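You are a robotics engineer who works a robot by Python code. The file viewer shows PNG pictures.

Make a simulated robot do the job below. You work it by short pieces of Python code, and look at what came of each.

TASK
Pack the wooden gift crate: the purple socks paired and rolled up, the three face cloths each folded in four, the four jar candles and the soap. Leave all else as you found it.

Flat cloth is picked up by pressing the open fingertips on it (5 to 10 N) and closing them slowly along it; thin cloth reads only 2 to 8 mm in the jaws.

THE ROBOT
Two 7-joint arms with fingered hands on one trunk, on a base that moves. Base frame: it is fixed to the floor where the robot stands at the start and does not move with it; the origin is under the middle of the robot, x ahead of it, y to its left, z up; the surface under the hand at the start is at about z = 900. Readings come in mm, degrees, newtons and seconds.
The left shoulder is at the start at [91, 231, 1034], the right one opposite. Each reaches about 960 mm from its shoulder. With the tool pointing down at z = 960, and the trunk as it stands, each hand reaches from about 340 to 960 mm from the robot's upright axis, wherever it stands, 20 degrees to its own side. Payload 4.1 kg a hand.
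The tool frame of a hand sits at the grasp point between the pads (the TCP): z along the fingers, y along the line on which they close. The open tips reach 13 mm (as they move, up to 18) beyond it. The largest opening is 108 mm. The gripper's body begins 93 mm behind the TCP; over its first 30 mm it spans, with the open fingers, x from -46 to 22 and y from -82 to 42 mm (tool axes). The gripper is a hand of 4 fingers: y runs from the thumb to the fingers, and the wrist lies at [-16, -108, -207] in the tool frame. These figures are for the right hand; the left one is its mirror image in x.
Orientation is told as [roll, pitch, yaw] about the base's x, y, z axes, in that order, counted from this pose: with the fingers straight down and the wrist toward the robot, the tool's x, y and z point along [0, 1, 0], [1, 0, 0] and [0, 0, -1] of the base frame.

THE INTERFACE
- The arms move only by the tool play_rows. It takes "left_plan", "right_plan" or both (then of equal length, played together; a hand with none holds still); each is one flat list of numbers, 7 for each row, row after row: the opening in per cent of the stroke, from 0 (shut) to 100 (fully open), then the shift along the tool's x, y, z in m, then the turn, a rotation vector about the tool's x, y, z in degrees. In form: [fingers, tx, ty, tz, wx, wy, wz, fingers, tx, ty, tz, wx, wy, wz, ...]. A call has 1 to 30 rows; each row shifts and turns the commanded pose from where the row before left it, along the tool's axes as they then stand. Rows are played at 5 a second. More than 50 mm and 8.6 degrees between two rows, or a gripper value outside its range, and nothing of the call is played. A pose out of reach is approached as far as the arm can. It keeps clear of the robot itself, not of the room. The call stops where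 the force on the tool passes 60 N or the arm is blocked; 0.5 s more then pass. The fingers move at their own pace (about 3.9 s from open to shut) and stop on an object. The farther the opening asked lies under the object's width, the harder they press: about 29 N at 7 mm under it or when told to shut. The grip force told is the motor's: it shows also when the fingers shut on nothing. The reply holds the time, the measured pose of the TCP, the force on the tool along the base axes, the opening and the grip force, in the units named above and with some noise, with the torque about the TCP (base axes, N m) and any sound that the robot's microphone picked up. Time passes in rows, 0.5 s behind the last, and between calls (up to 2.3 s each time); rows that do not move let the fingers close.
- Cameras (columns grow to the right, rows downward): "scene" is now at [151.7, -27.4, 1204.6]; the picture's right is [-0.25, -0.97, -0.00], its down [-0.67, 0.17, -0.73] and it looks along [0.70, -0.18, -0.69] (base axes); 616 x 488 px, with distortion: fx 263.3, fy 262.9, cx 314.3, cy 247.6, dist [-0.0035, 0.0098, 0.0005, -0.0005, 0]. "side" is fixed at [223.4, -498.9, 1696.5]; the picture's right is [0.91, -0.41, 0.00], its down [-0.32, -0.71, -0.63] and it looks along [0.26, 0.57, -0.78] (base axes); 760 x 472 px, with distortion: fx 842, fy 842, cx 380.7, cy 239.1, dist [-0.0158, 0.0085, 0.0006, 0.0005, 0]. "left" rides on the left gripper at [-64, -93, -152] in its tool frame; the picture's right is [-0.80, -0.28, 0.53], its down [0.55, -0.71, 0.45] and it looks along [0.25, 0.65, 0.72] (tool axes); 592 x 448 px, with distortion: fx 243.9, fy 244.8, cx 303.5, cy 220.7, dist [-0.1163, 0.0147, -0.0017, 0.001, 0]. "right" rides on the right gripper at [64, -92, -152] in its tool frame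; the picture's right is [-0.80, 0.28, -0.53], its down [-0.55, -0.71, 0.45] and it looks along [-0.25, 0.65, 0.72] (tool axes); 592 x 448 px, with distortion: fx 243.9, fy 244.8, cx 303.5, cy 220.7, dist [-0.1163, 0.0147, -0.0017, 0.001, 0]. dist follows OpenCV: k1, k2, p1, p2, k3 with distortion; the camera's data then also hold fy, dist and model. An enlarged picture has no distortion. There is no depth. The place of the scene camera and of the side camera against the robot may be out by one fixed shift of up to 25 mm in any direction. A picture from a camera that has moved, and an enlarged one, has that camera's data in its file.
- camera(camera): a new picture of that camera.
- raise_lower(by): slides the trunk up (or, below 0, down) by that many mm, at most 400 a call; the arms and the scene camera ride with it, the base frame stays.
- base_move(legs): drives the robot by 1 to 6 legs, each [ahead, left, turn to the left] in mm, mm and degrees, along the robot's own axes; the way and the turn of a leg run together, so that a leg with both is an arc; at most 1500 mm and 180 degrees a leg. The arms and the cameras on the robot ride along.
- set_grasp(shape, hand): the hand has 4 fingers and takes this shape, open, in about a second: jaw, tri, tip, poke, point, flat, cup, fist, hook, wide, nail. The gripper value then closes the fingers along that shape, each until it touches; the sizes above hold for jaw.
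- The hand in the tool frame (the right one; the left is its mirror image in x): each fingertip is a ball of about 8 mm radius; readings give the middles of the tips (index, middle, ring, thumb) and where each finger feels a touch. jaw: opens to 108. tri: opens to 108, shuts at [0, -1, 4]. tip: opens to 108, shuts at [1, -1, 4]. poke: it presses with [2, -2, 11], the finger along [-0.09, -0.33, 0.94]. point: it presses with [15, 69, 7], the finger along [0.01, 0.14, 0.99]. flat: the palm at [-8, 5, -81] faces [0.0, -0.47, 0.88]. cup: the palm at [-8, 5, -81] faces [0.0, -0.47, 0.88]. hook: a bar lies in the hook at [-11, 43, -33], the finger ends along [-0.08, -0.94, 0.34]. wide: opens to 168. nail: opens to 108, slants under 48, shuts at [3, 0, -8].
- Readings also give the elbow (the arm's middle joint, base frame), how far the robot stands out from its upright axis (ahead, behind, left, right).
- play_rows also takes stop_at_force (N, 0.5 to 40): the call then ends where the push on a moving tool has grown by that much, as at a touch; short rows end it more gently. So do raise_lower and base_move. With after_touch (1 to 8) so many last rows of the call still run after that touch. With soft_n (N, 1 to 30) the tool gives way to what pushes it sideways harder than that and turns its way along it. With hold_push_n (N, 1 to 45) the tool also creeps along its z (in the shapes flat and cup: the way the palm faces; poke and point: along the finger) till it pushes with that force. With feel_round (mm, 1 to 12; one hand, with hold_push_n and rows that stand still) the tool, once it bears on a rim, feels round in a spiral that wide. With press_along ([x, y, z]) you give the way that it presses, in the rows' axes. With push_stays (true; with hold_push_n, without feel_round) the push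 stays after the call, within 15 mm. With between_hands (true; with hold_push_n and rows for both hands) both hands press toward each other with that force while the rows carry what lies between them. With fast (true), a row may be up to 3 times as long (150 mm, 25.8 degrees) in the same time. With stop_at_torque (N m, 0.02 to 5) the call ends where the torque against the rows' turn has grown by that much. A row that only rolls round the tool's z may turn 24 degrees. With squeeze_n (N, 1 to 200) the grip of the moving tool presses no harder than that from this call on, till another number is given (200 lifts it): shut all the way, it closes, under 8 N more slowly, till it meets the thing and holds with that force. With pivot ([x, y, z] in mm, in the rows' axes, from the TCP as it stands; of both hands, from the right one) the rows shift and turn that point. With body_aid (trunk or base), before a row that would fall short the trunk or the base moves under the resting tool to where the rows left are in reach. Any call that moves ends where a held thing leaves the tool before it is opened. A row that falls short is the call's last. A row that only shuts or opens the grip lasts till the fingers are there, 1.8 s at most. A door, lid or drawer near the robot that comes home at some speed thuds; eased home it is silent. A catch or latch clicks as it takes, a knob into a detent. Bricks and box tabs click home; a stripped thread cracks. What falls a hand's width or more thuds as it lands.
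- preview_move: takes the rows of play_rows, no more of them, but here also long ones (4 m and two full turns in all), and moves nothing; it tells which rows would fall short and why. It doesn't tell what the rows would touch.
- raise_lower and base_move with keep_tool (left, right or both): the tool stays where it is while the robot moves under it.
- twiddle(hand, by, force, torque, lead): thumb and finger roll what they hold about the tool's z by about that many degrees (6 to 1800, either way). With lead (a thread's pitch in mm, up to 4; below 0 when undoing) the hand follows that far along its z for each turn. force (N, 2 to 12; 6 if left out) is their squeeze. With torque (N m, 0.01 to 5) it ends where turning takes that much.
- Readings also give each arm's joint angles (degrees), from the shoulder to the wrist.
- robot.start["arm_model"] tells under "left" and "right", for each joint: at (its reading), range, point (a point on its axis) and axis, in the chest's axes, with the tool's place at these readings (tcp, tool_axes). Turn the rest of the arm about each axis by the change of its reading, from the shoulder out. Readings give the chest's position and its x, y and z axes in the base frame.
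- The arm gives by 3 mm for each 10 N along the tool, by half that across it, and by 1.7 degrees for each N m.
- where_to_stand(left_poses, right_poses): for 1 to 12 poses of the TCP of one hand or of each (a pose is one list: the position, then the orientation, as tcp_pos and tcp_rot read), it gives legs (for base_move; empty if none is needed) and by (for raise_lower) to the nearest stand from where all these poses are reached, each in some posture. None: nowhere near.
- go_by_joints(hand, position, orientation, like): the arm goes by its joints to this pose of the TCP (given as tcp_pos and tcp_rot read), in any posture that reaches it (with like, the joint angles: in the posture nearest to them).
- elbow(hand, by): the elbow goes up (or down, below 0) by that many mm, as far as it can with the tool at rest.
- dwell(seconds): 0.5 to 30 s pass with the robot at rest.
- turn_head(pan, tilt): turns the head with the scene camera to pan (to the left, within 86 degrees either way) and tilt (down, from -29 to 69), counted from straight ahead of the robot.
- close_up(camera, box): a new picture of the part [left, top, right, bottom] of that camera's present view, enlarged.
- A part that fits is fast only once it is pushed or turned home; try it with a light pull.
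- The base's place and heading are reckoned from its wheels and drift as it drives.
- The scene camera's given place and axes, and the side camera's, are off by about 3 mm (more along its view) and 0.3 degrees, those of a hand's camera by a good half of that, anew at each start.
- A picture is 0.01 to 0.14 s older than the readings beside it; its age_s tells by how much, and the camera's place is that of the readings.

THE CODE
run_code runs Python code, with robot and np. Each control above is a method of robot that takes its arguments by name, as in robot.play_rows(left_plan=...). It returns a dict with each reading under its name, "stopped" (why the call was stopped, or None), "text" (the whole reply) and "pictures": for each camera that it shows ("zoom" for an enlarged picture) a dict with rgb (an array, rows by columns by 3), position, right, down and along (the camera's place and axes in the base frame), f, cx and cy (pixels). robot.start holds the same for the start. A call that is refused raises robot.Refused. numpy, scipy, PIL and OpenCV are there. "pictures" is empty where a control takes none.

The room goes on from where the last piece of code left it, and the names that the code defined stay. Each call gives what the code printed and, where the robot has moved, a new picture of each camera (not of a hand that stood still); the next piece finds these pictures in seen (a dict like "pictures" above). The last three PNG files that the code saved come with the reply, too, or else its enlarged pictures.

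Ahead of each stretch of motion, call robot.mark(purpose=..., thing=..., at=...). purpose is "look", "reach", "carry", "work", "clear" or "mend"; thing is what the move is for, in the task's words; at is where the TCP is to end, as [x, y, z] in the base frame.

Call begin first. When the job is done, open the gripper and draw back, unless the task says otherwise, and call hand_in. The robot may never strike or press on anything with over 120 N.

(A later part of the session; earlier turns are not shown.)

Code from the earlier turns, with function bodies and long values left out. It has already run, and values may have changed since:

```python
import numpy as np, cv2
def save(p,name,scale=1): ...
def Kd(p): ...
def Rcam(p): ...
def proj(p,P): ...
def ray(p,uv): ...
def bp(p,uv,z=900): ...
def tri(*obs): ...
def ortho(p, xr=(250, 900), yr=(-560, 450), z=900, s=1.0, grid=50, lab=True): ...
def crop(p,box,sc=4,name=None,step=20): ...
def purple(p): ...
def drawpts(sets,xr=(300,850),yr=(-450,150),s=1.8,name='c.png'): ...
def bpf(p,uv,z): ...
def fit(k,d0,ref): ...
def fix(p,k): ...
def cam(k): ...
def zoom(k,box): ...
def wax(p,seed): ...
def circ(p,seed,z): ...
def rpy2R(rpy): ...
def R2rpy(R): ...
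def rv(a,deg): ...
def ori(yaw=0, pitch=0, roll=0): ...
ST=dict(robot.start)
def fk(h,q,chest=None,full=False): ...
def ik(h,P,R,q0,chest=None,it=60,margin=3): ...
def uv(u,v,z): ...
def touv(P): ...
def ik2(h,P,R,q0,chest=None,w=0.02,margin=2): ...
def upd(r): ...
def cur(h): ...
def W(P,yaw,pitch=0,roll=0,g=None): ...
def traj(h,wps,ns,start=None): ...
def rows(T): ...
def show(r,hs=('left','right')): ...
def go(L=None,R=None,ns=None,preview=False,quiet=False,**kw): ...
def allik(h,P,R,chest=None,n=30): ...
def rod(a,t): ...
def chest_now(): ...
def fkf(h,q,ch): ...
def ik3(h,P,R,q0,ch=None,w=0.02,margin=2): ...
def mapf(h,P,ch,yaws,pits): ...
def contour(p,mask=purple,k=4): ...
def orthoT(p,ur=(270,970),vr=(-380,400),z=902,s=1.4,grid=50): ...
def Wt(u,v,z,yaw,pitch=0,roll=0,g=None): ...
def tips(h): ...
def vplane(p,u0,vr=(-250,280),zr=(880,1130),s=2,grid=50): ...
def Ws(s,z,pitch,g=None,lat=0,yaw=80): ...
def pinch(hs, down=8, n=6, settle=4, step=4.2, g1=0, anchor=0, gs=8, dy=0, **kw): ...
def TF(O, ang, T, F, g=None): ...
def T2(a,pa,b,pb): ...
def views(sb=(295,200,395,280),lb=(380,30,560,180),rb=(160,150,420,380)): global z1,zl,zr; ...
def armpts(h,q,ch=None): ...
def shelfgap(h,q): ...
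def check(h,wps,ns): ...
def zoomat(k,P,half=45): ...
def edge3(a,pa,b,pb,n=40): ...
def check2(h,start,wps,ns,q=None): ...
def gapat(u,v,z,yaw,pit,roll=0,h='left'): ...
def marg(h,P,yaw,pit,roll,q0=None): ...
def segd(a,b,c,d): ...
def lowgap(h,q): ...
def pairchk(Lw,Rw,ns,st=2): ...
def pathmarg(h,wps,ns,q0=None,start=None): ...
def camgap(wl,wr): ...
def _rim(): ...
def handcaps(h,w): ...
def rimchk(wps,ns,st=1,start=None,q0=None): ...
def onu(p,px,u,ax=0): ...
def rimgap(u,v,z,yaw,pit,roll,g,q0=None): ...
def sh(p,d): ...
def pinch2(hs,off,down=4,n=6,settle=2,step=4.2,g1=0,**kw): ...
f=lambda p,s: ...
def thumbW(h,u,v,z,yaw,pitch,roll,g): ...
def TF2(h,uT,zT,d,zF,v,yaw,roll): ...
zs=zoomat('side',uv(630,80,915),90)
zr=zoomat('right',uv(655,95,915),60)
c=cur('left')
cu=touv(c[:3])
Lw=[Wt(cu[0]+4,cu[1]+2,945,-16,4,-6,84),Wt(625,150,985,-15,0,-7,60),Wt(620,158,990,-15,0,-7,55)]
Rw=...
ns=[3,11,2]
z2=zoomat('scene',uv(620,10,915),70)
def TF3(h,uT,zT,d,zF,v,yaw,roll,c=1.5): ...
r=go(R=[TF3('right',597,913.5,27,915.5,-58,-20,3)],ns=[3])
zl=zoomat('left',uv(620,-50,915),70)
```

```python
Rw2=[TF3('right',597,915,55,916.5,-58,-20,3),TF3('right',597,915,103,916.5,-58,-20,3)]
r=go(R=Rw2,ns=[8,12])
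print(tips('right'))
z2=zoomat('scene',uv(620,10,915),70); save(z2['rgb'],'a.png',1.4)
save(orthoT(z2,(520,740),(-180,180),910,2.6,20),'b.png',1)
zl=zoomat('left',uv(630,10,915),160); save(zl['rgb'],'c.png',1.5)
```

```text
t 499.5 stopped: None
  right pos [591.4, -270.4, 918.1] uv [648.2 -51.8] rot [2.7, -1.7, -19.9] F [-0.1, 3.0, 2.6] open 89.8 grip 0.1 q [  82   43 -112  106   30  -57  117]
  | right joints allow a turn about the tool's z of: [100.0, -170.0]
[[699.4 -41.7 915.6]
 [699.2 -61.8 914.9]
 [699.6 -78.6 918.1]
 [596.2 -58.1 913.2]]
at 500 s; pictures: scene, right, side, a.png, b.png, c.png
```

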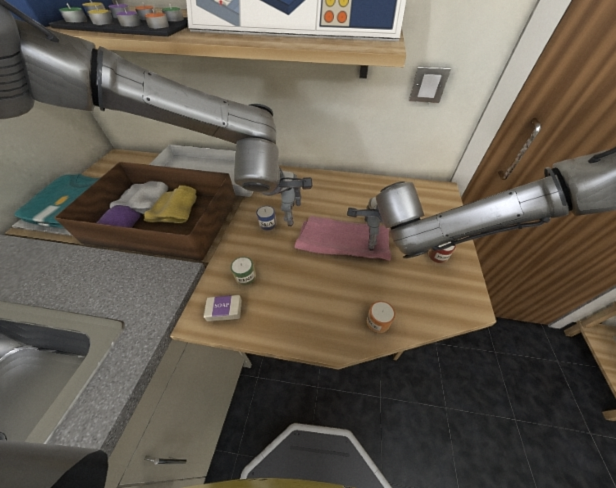

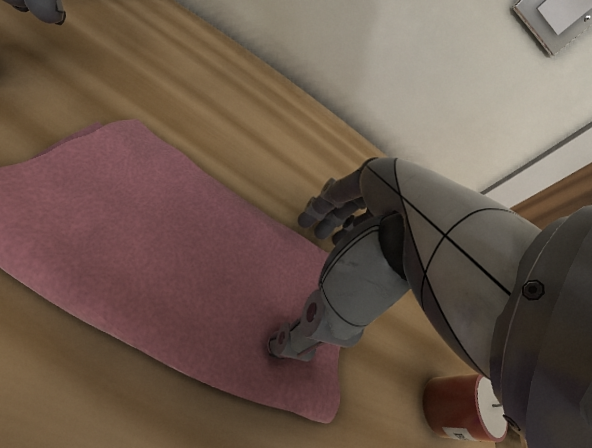

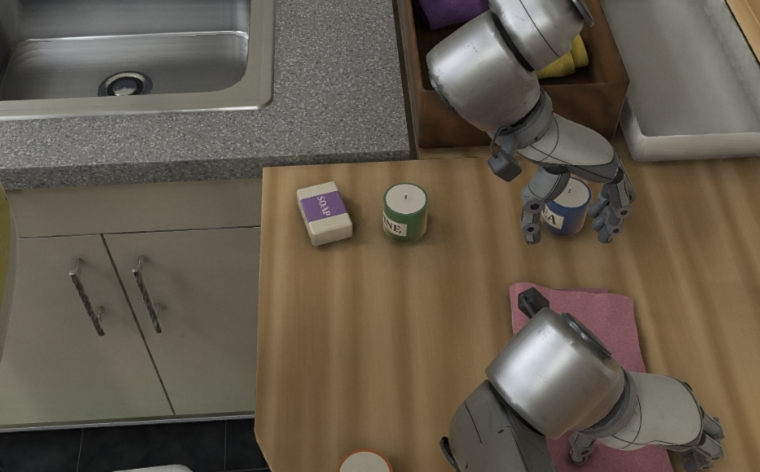

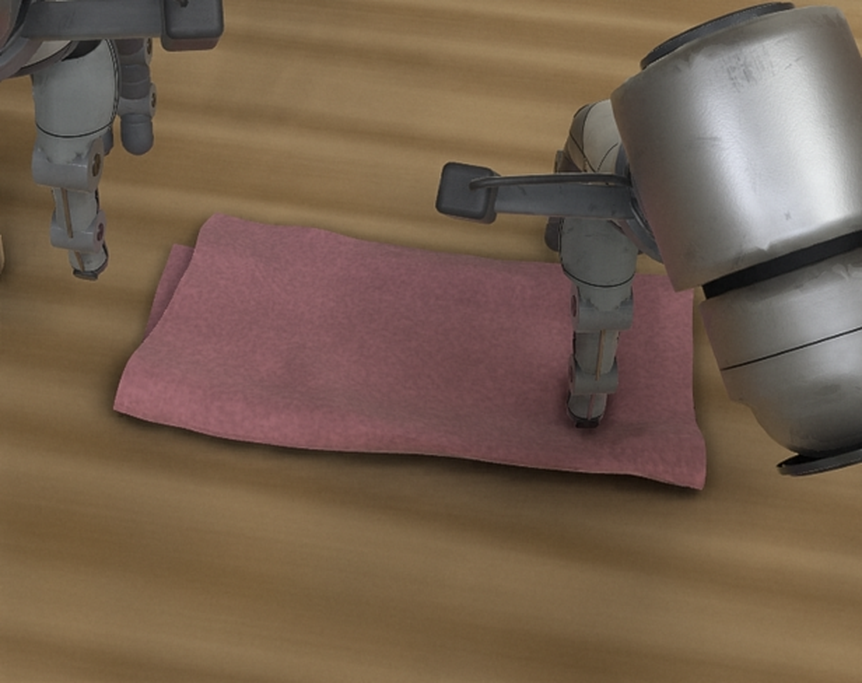

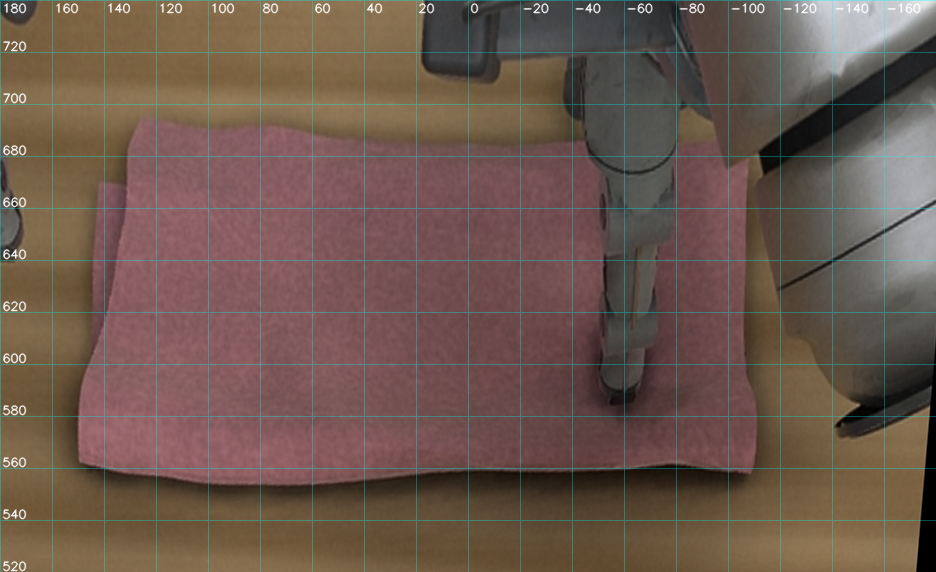

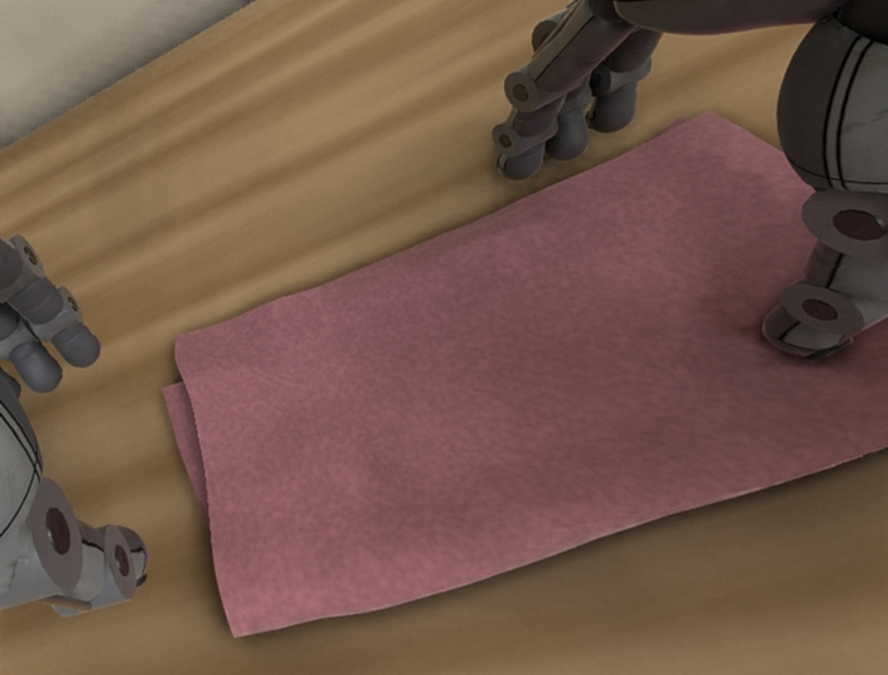

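```python
Lw=[Wt(605,210,1022,-13,0,-8,60),Wt(578,305,1052,-10,0,-10,66),Wt(570,335,1056,-10,0,-10,70),Wt(570,335,1056,-10,0,-10,70)]
W2=[Wt(619,-58,962,70,6,-5),Wt(619,-8,1000,70,-2,-10),Wt(620,42,1000,70,-14,-12),Wt(621,92,972,70,-27,-9),Wt(622,116,933,70,-35,-3)]
for pm in (-15,-4,8):
    Rw=[Wt(644,-58,950,-8,pm/2,2,70),Wt(630,-75,966,30,pm,0,50),Wt(620,-86,952,66,5,-2,38),Wt(619,-87,921,70,9,-2,37)]
    ns=[3,6,6,4]
    pm_=pathmarg('right',Rw,ns); print(pm,pm_)
    check2('right',Wt(619,-72,915,70,9,-2,0),W2,[4,4,3,4,4],q=pm_[2])
    go(Lw,Rw,ns,preview=True)
pairchk(Lw,Rw,ns,4)
```

```text
-15 (35, 48, [65.0, 53.0, -77.0, 93.0, 116.0, -39.0, -55.0])
right gap [165, 155, 142, 116, 74, 51, 46, 52, 63, 81, 85] 
   margin [49, 48, 44, 40, 39, 41, 47, 48, 41, 33, 31]
left max step 25.9 max turn 1.1
right max step 14.6 max turn 8.6
every row is in reach
left fingertips at the last pose, as now bent (base frame): [[685.0, 105.0, 1052.0], [688.0, 122.0, 1049.0], [692.0, 139.0, 1050.0], [614.0, 129.0, 1051.0]]
right fingertips at the last pose, as now bent (base frame): [[561.0, -243.0, 923.0], [579.0, -249.0, 924.0], [595.0, -255.0, 929.0], [540.0, -344.0, 908.0]]
-4 (4, 16, [88.0, 48.0, -131.0, 86.0, 23.0, 29.0, 50.0])
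right gap [186, 166, 133, 96, 66, 59, 62, 51, 51, 64, 67] 
   margin [18, 19, 18, 16, 13, 6, 2, 2, 2, 5, 10]
left max step 25.9 max turn 1.1
right max step 14.6 max turn 7.6
every row is in reach
left fingertips at the last pose, as now bent (base frame): [[685.0, 105.0, 1052.0], [688.0, 122.0, 1049.0], [692.0, 139.0, 1050.0], [614.0, 129.0, 1051.0]]
right fingertips at the last pose, as now bent (base frame): [[561.0, -243.0, 923.0], [579.0, -250.0, 924.0], [595.0, -255.0, 929.0], [540.0, -344.0, 909.0]]
8 (19, 28, [80.0, 51.0, -118.0, 81.0, 1.0, 30.0, 66.0])
right gap [185, 165, 133, 98, 70, 65, 51, 46, 49, 63, 67] 
   margin [29, 29, 27, 24, 19, 12, 7, 6, 7, 9, 13]
left max step 25.9 max turn 1.1
right max step 14.6 max turn 7.3
every row is in reach
left fingertips at the last pose, as now bent (base frame): [[685.0, 105.0, 1052.0], [688.0, 122.0, 1049.0], [692.0, 139.0, 1050.0], [614.0, 129.0, 1051.0]]
right fingertips at the last pose, as now bent (base frame): [[561.0, -243.0, 923.0], [579.0, -250.0, 924.0], [595.0, -255.0, 929.0], [540.0, -344.0, 908.0]]
0 arms 130 | shelf 78 163 | low ('sea', 126) ('spice', 79)
4 arms 229 | shelf 87 152 | low ('pine', 156) ('spice', 112)
8 arms 325 | shelf 110 162 | low ('pine', 175) ('berry', 101)
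12 arms 325 | shelf 120 158 | low ('pine', 184) ('berry', 86)
16 arms 325 | shelf 124 160 | low ('pine', 188) ('berry', 72)
19 arms 326 | shelf 124 190 | low ('pine', 188) ('berry', 39)
at 500 s; pictures: scene, side
```

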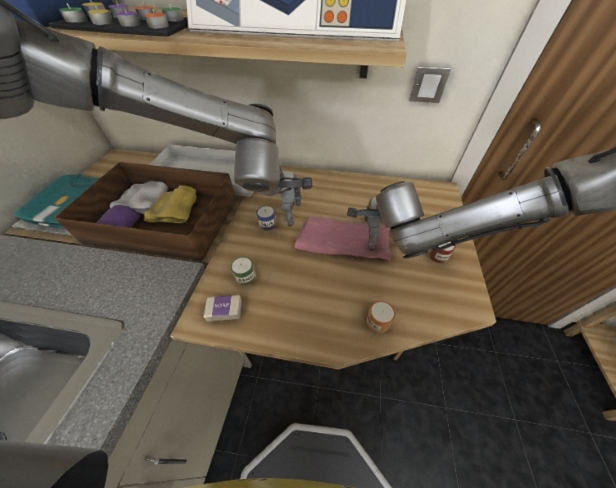

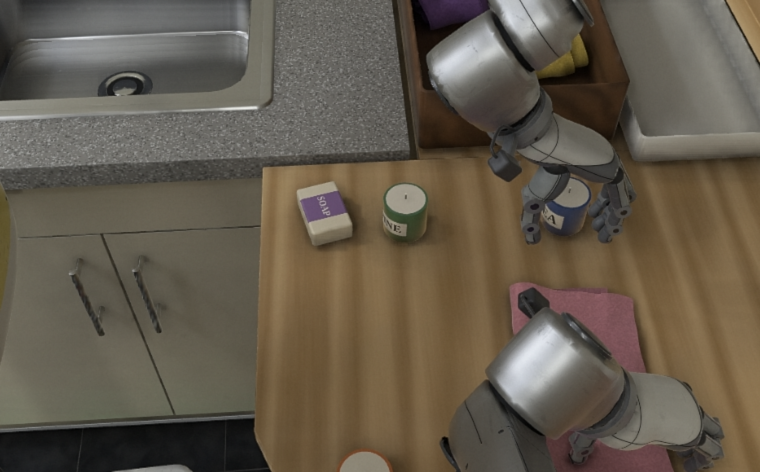

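```python
Rw=[Wt(644,-58,950,-12,-12,2,70),Wt(630,-75,968,28,-20,0,50),Wt(620,-86,955,66,-4,-2,38),Wt(619,-87,921,70,9,-2,37)]
ns=[3,7,7,4]
print(pathmarg('right',Rw,ns)); go(Lw,Rw,ns,preview=True)
robot.mark(purpose='reach',thing='pink face cloth (right edge, second fold)',at=uv(619,-87,916).tolist())
r=go(Lw,Rw,ns); print(tips('right'))
zr=zoomat('right',uv(620,-90,910),110); save(zr['rgb'],'a.png',1.3)
z2=zoomat('scene',uv(620,10,915),70); save(orthoT(z2,(520,740),(-180,180),908,2.6,20),'b.png',1)
```

```text
(36, 49, [64.0, 52.0, -75.0, 93.0, 114.0, -40.0, -54.0])
left max step 26.2 max turn 1.1
right max step 14.7 max turn 7.2
every row is in reach
left fingertips at the last pose, as now bent (base frame): [[685.0, 105.0, 1052.0], [688.0, 122.0, 1049.0], [692.0, 139.0, 1050.0], [614.0, 129.0, 1051.0]]
right fingertips at the last pose, as now bent (base frame): [[561.0, -243.0, 923.0], [579.0, -249.0, 924.0], [595.0, -255.0, 929.0], [540.0, -343.0, 908.0]]
t 504.7 stopped: None
  left pos [650.2, 119.1, 1054.6] uv [570.3 334.3] rot [-10.0, 0.3, -10.1] F [-0.1, 0.4, 1.0] open 76.9 grip 0.1 q [  98   79 -112  108 -113   36 -105]
  right pos [551.9, -293.1, 919.9] uv [618.9 -86.7] rot [-2.0, -9.2, 70.1] F [-0.8, 3.1, -0.3] open 41.6 grip 0.1 q [ 70  53 -84  93 122 -35 -59]
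  | left joints allow a turn about the tool's z of: [10.0, -330.0] | right joints allow a turn about the tool's z of: [20.0, -150.0]
[[ 610.1  -58.8  919.6]
 [ 628.4  -58.7  921.2]
 [ 646.3  -57.4  925.5]
 [ 620.9 -115.3  912.3]]
at 505 s; pictures: scene, right, left, side, a.png, b.png
```

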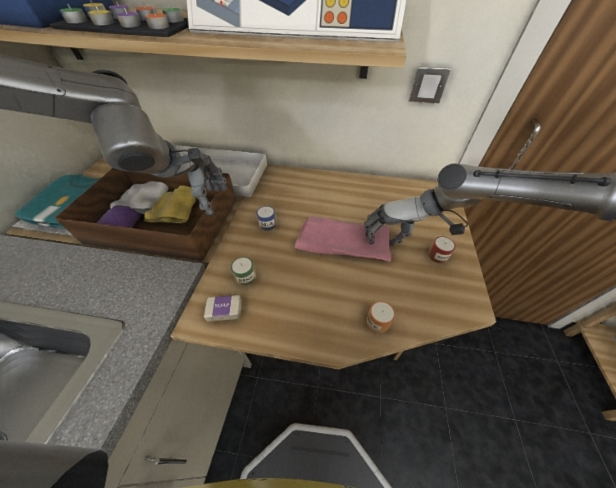

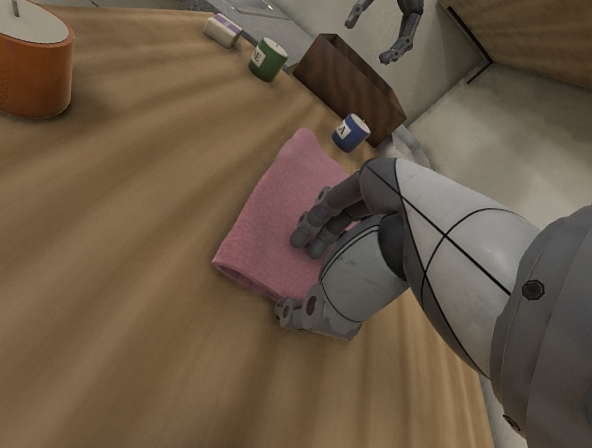

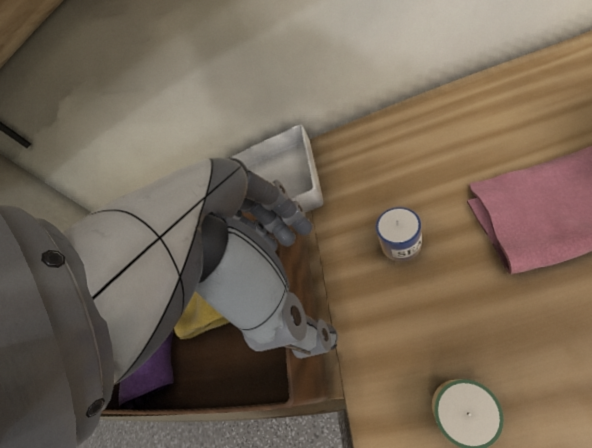

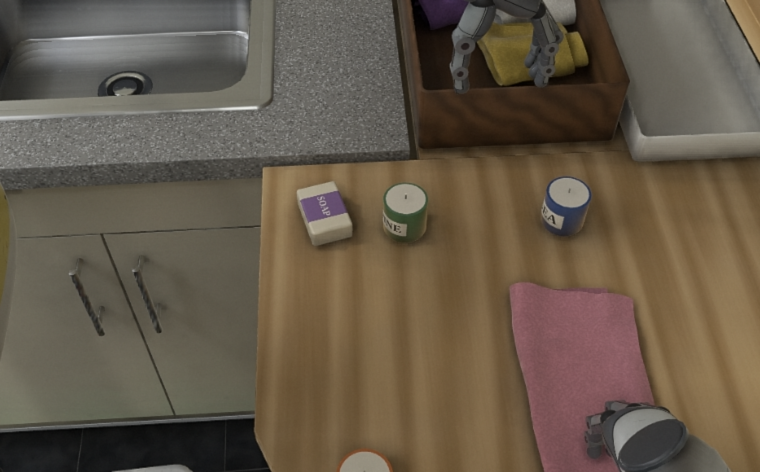

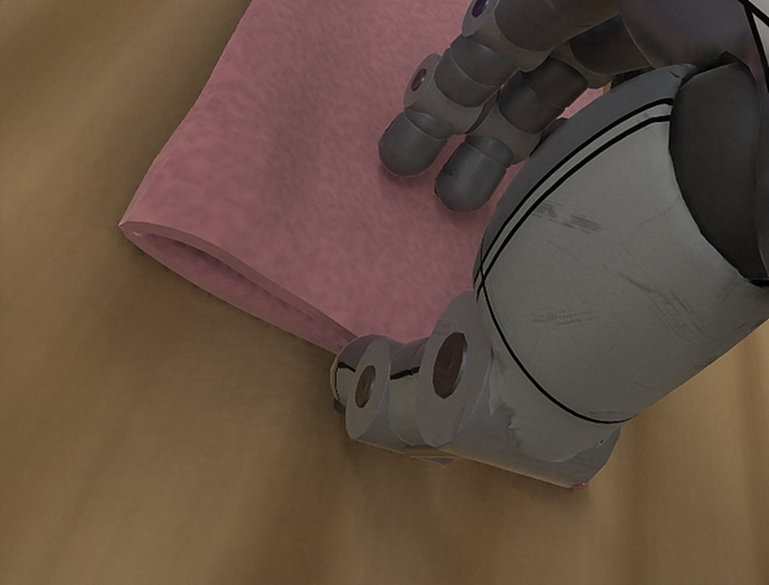

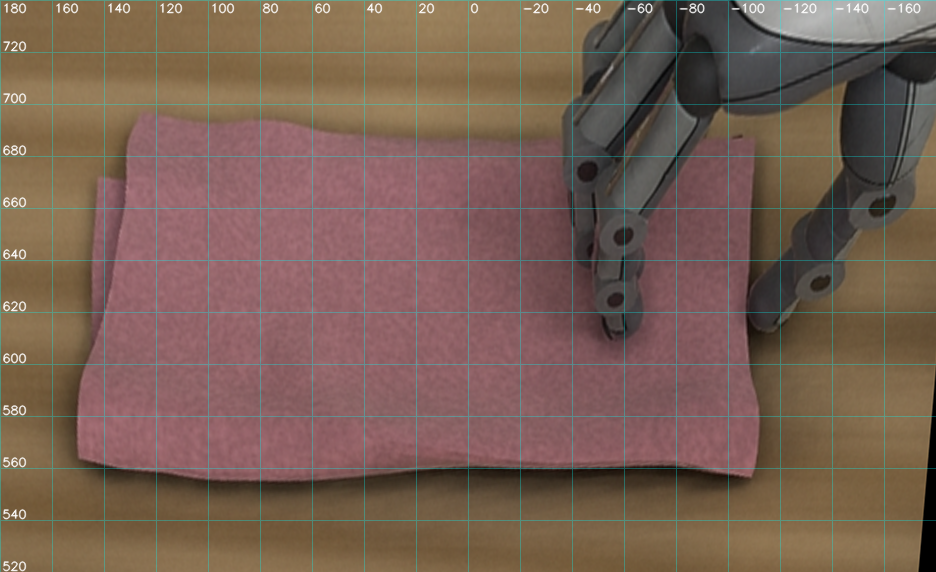

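```python
r=pinch(['right'],down=5,n=6,settle=2,anchor=1,gs=13,squeeze_n=11)
zr=zoomat('right',uv(620,-75,910),110); save(zr['rgb'],'a.png',1.3)
z3=zoomat('scene',uv(620,-70,915),36); save(z3['rgb'],'b.png',1.4)
```

```text
t 508.2 stopped: None
  right pos [557.0, -280.5, 914.5] uv [619.3 -73.1] rot [-2.1, -9.4, 70.0] F [-1.9, 0.4, 6.0] open 13.9 grip 11.1 q [ 70  51 -84  92 121 -34 -57]
  | left_mean force: [-0.42, -0.9, -0.17] | right_mean force: [-1.82, -0.67, 5.76] | right joints allow a turn about the tool's z of: [20.0, -150.0]
  tips right [[8.0, 12.1, 2.5], [-10.0, 13.7, 2.9], [-28.1, 9.3, -0.2], [0.8, -8.8, 0.6]] [[611.4, -60.7, 913.7], [629.4, -59.1, 914.2], [647.4, -64.1, 917.2], [618.6, -81.7, 912.4]]
at 508 s; pictures: scene, right, side, a.png, b.png
```

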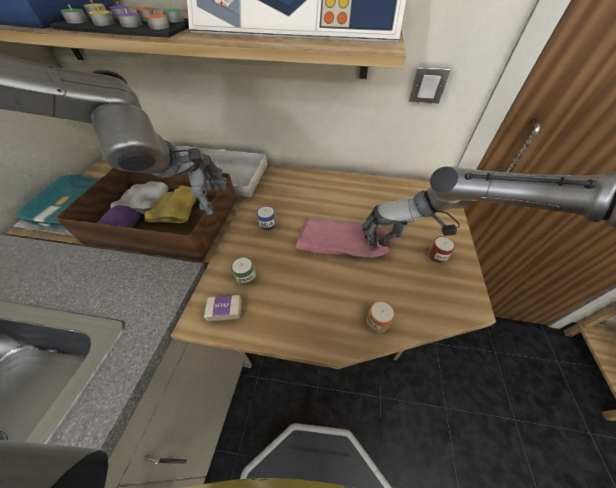

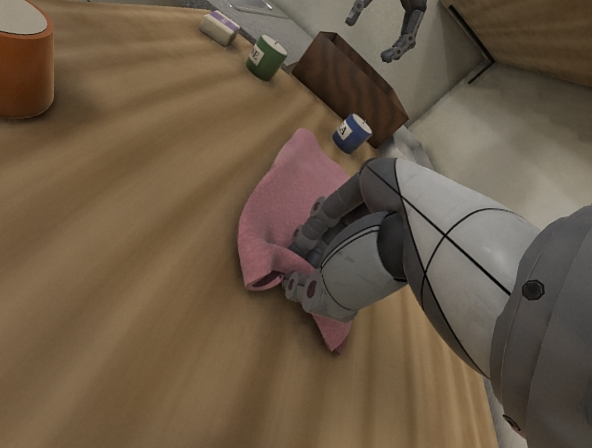

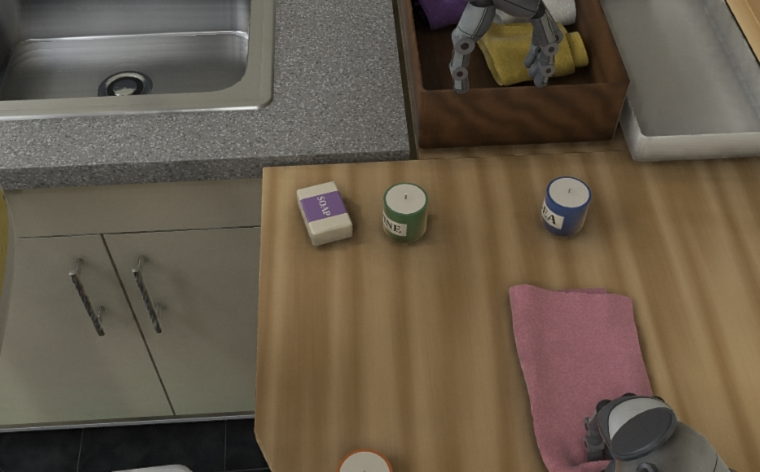

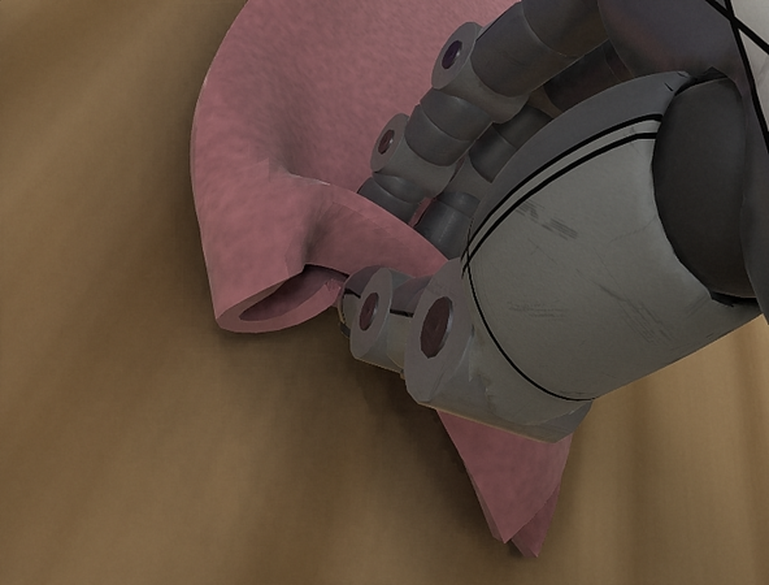

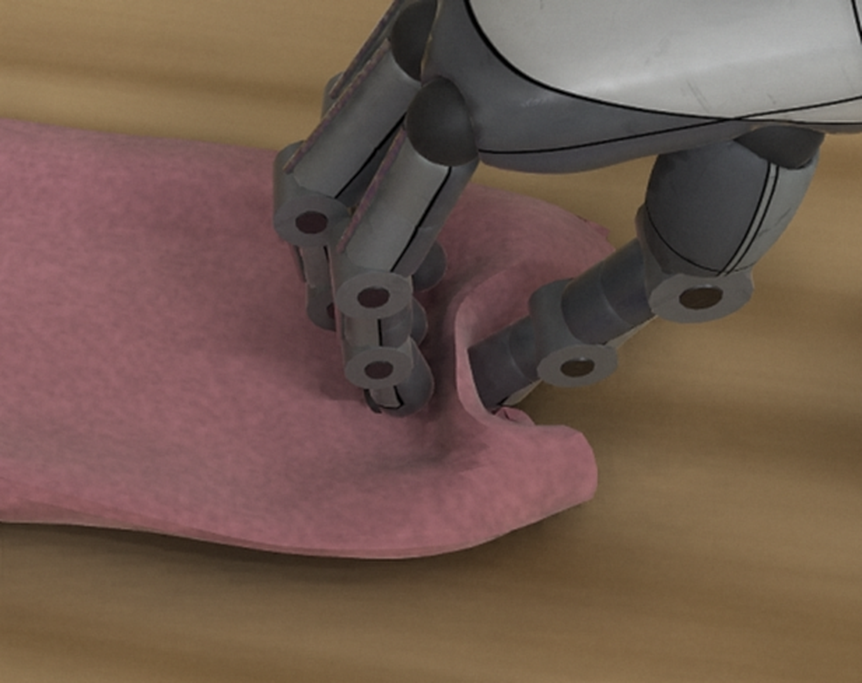

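```python
robot.mark(purpose='work',thing='pink face cloth (second fold)',at=uv(622,116,933).tolist())
r=go(R=[Wt(619,-58,962,70,6,-5)],ns=[4])
zr=zoomat('right',uv(620,-60,945),130); save(zr['rgb'],'a.png',1.3)
z3=zoomat('scene',uv(620,-40,935),40); save(z3['rgb'],'b.png',1.4)
zs=zoomat('side',uv(620,20,925),130); save(zs['rgb'],'c.png',1.2)
```

```text
t 509.5 stopped: None
  right pos [561.0, -265.9, 958.2] uv [618.1 -58. ] rot [-4.9, -5.8, 69.9] F [0.4, 2.9, -2.7] open 7.9 grip 11.0 q [ 79  53 -92 100 114 -29 -45]
  | right joints allow a turn about the tool's z of: [10.0, -160.0]
at 510 s; pictures: scene, right, side, a.png, b.png, c.png
```

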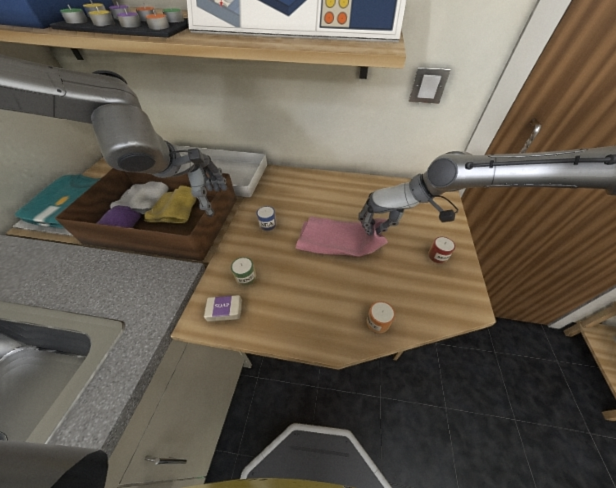

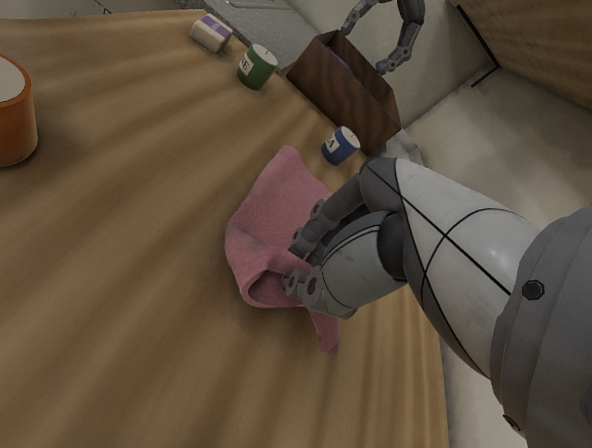

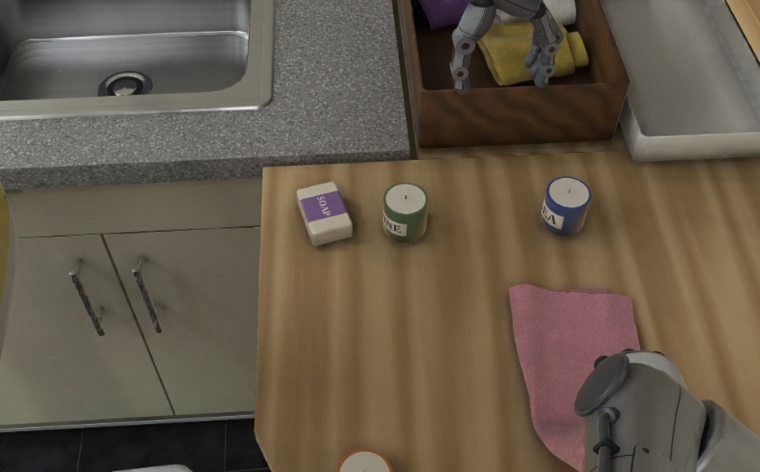

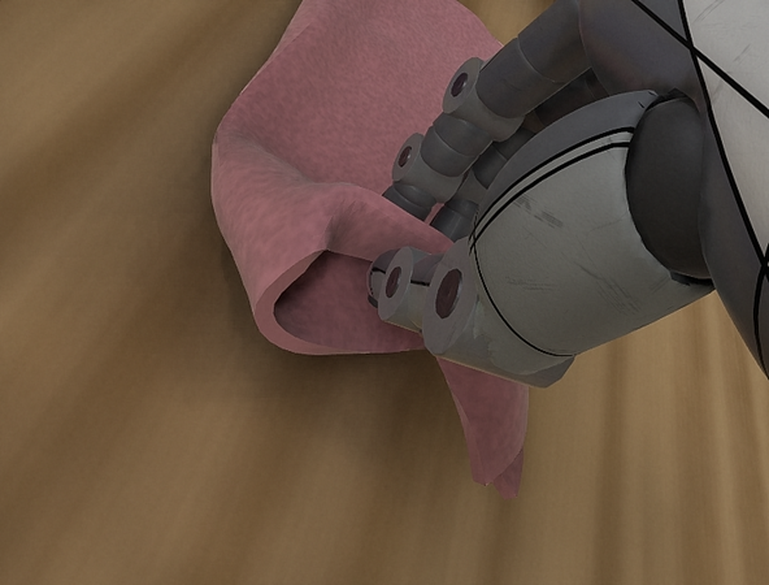

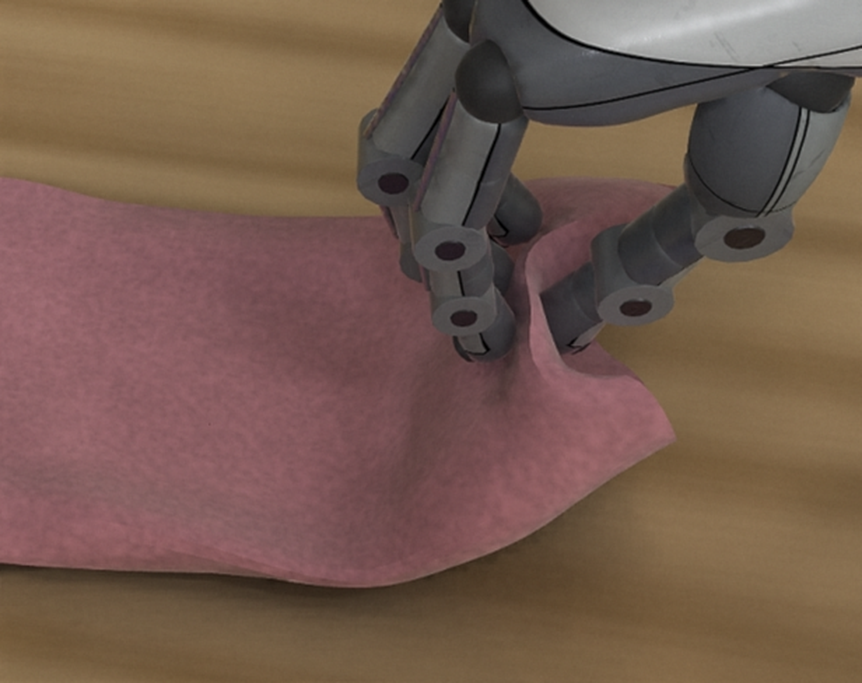

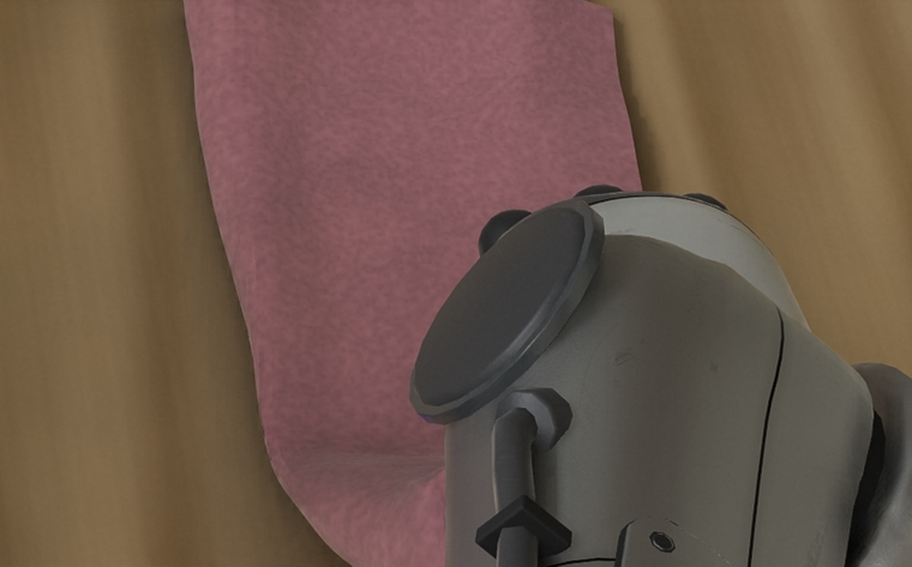

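```python
zr=zoomat('right',uv(630,-85,940),70); save(zr['rgb'],'a.png',1.6)
zl=zoomat('left',uv(630,-40,930),60); save(zl['rgb'],'b.png',1.6)
pr=cam('right')
for px in ((337,357),(322,352)):
    print([onu(pr,px,z,2).tolist() for z in (903,915,930,945)])
print(tips('right'))
```

```text
[[718.0, -80.0, 903.0], [707.0, -85.0, 915.0], [693.0, -92.0, 930.0], [679.0, -99.0, 945.0]]
[[698.0, -83.0, 903.0], [688.0, -88.0, 915.0], [675.0, -94.0, 930.0], [663.0, -101.0, 945.0]]
[[610.9 -48.4 954.8]
 [628.  -46.8 956.3]
 [646.2 -51.9 961.2]
 [617.4 -66.  955.4]]
at 510 s; pictures: a.png, b.png
```

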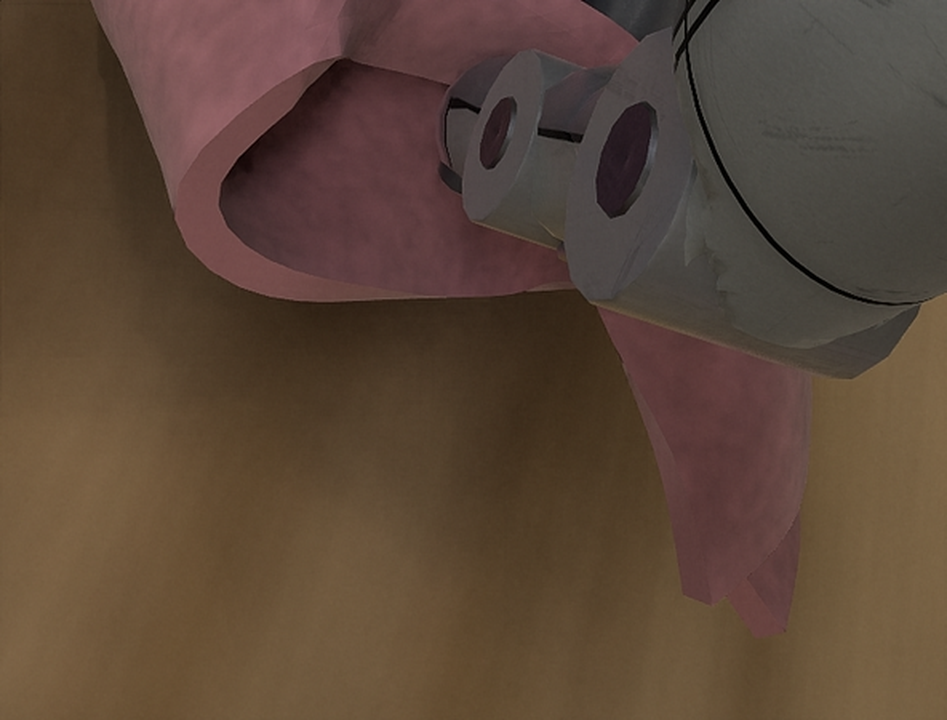

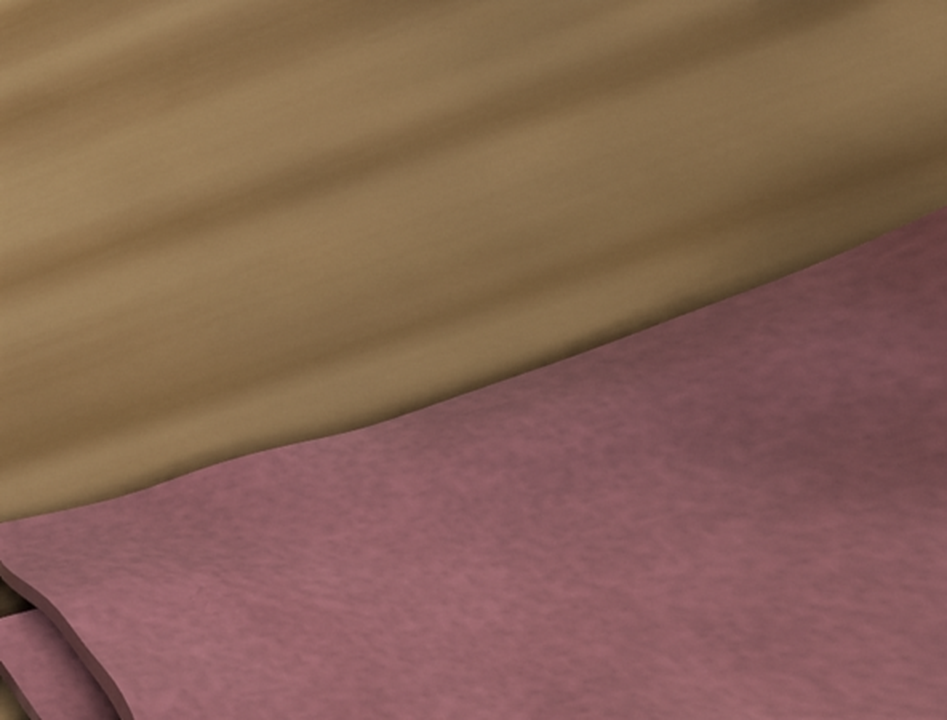

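```python
Rw=[Wt(619,-10,1000,70,-2,-10),Wt(620,40,1003,70,-14,-12),Wt(621,92,975,70,-27,-9),Wt(622,116,935,70,-35,-3)]
ns=[3,3,4,4]
check('right',Rw,ns); go(R=Rw,ns=ns,preview=True)
r=go(R=Rw[:2],ns=ns[:2])
zr=zoomat('right',uv(620,30,970),150); save(zr['rgb'],'a.png',1.3)
z3=zoomat('scene',uv(620,50,950),45); save(z3['rgb'],'b.png',1.4)
zs=zoomat('side',uv(620,50,945),130); save(zs['rgb'],'c.png',1.2)
```

```text
right shelf/wall gap [139, 106, 57, 45, 46, 54, 70, 83, 83]
right max step 27.7 max turn 4.3
every row is in reach
right fingertips at the last pose, as now bent (base frame): [[619.0, -97.0, 926.0], [637.0, -101.0, 926.0], [653.0, -109.0, 933.0], [621.0, -111.0, 938.0]]
t 511.6 stopped: None
  right pos [596.7, -175.2, 1003.5] uv [620.6  39.4] rot [-12.0, 14.3, 69.8] F [-0.8, 1.3, -3.4] open 5.9 grip 11.1 q [ 101   36 -110  101   90  -31   -7]
  | right joints allow a turn about the tool's z of: [0.0, -160.0]
at 512 s; pictures: scene, right, side, a.png, b.png, c.png
```

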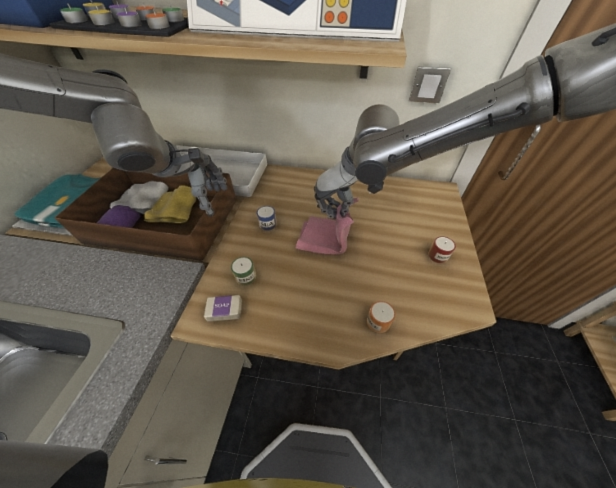

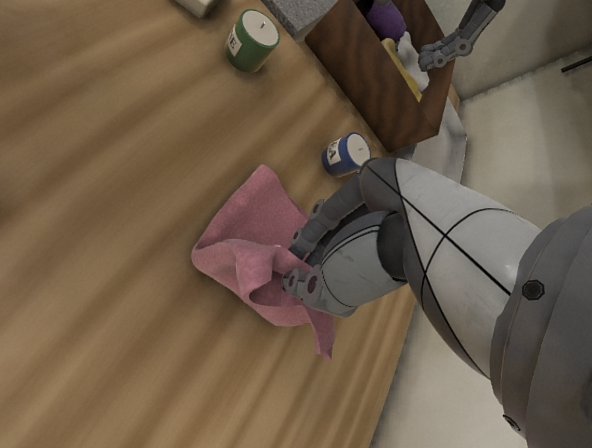

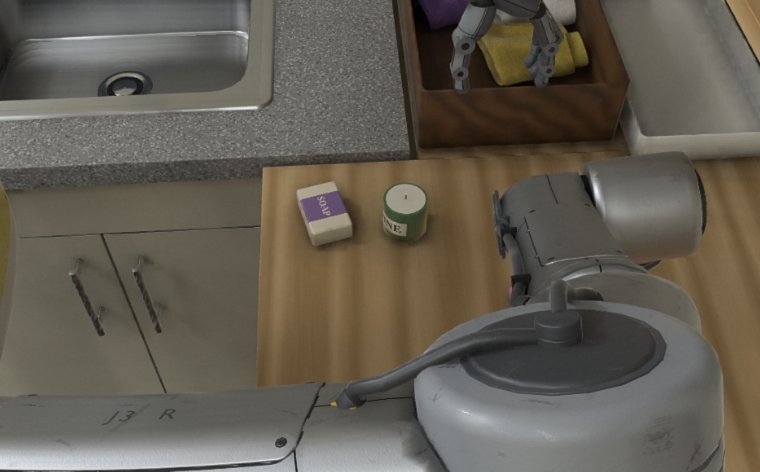

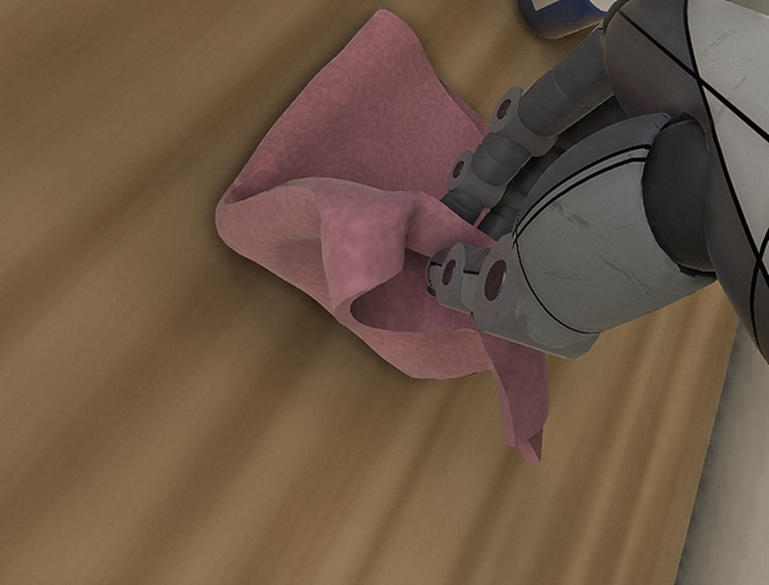

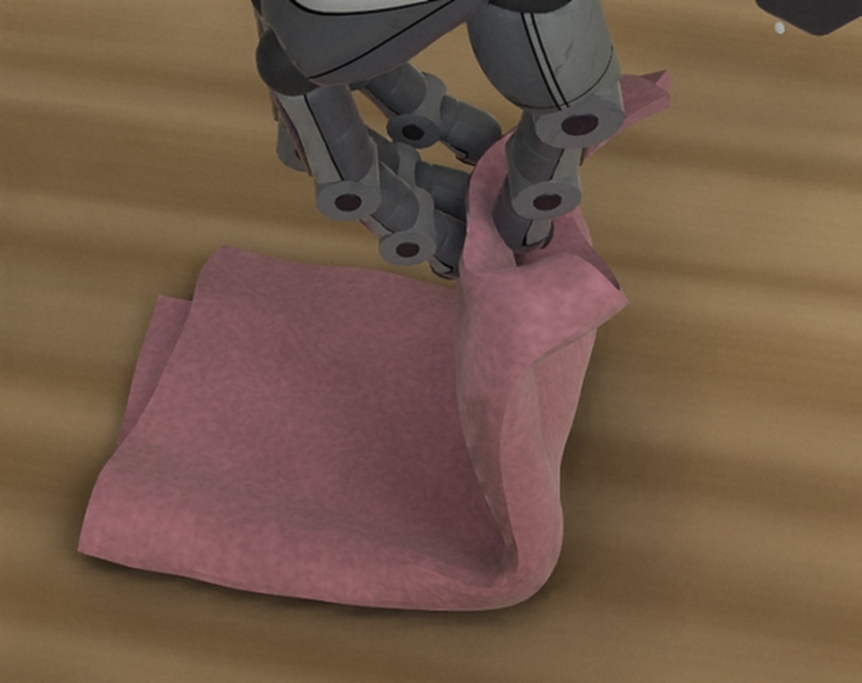

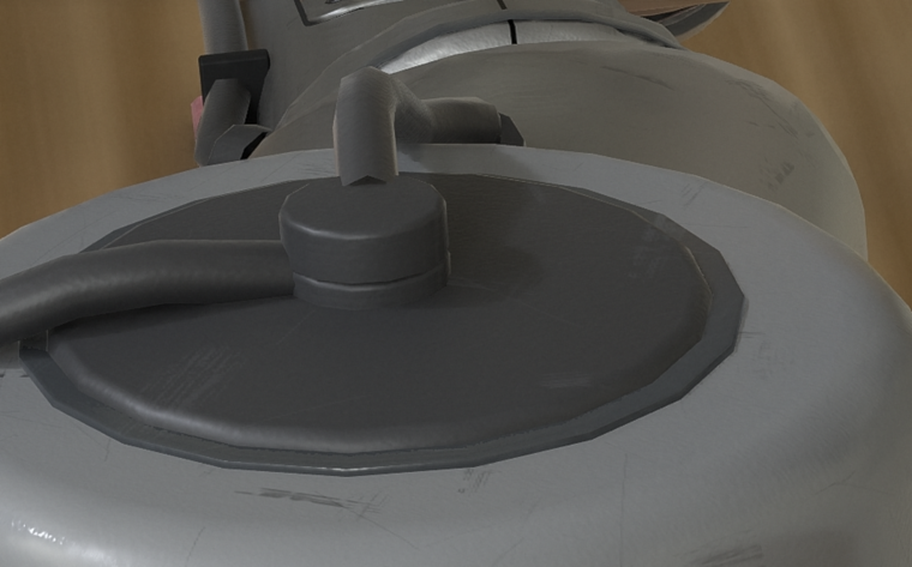

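```python
for nm,px,z in (('near-left',(78,550),905),('fold outer',(563,520),920),('fold inner',(510,575),925),('bottom far-left',(160,297),903),('top far-left',(222,247),908)):
    print(nm,onu(z3,f(px,1.4),z,2))
print('near corner',T2(z3,f((628,302),1.4),zr,f((335,312),1.3)),'far corner',T2(z3,f((668,100),1.4),zr,f((512,445),1.3)))
r=go(R=[Wt(621,92,975,70,-27,-9),Wt(622,116,935,70,-35,-3)],ns=[4,4])
zr=zoomat('right',uv(620,90,925),170); save(zr['rgb'],'a.png',1.3)
z3=zoomat('scene',uv(620,80,920),40); save(z3['rgb'],'b.png',1.4)
zl=zoomat('left',uv(620,100,920),70); save(zl['rgb'],'c.png',1.4)
```

```text
near-left [565. 147. 905.]
fold outer [586.   8. 920.]
fold inner [559.  21. 925.]
bottom far-left [674. 142. 903.]
top far-left [695. 126. 908.]
near corner ([590.2, -0.3, 1005.0], [0.2, 0.2]) far corner ([658.4, -5.8, 1016.9], [0.0, 0.0])
t 514.4 stopped: None
  right pos [624.5, -103.1, 934.9] uv [622.1 116.7] rot [-3.0, 34.6, 70.3] F [-0.6, 2.4, -1.2] open 4.9 grip 10.9 q [  96    8 -106   64  107  -58  -19]
  | right joints allow a turn about the tool's z of: [60.0, -20.0]
at 515 s; pictures: scene, right, side, a.png, b.png, c.png
```

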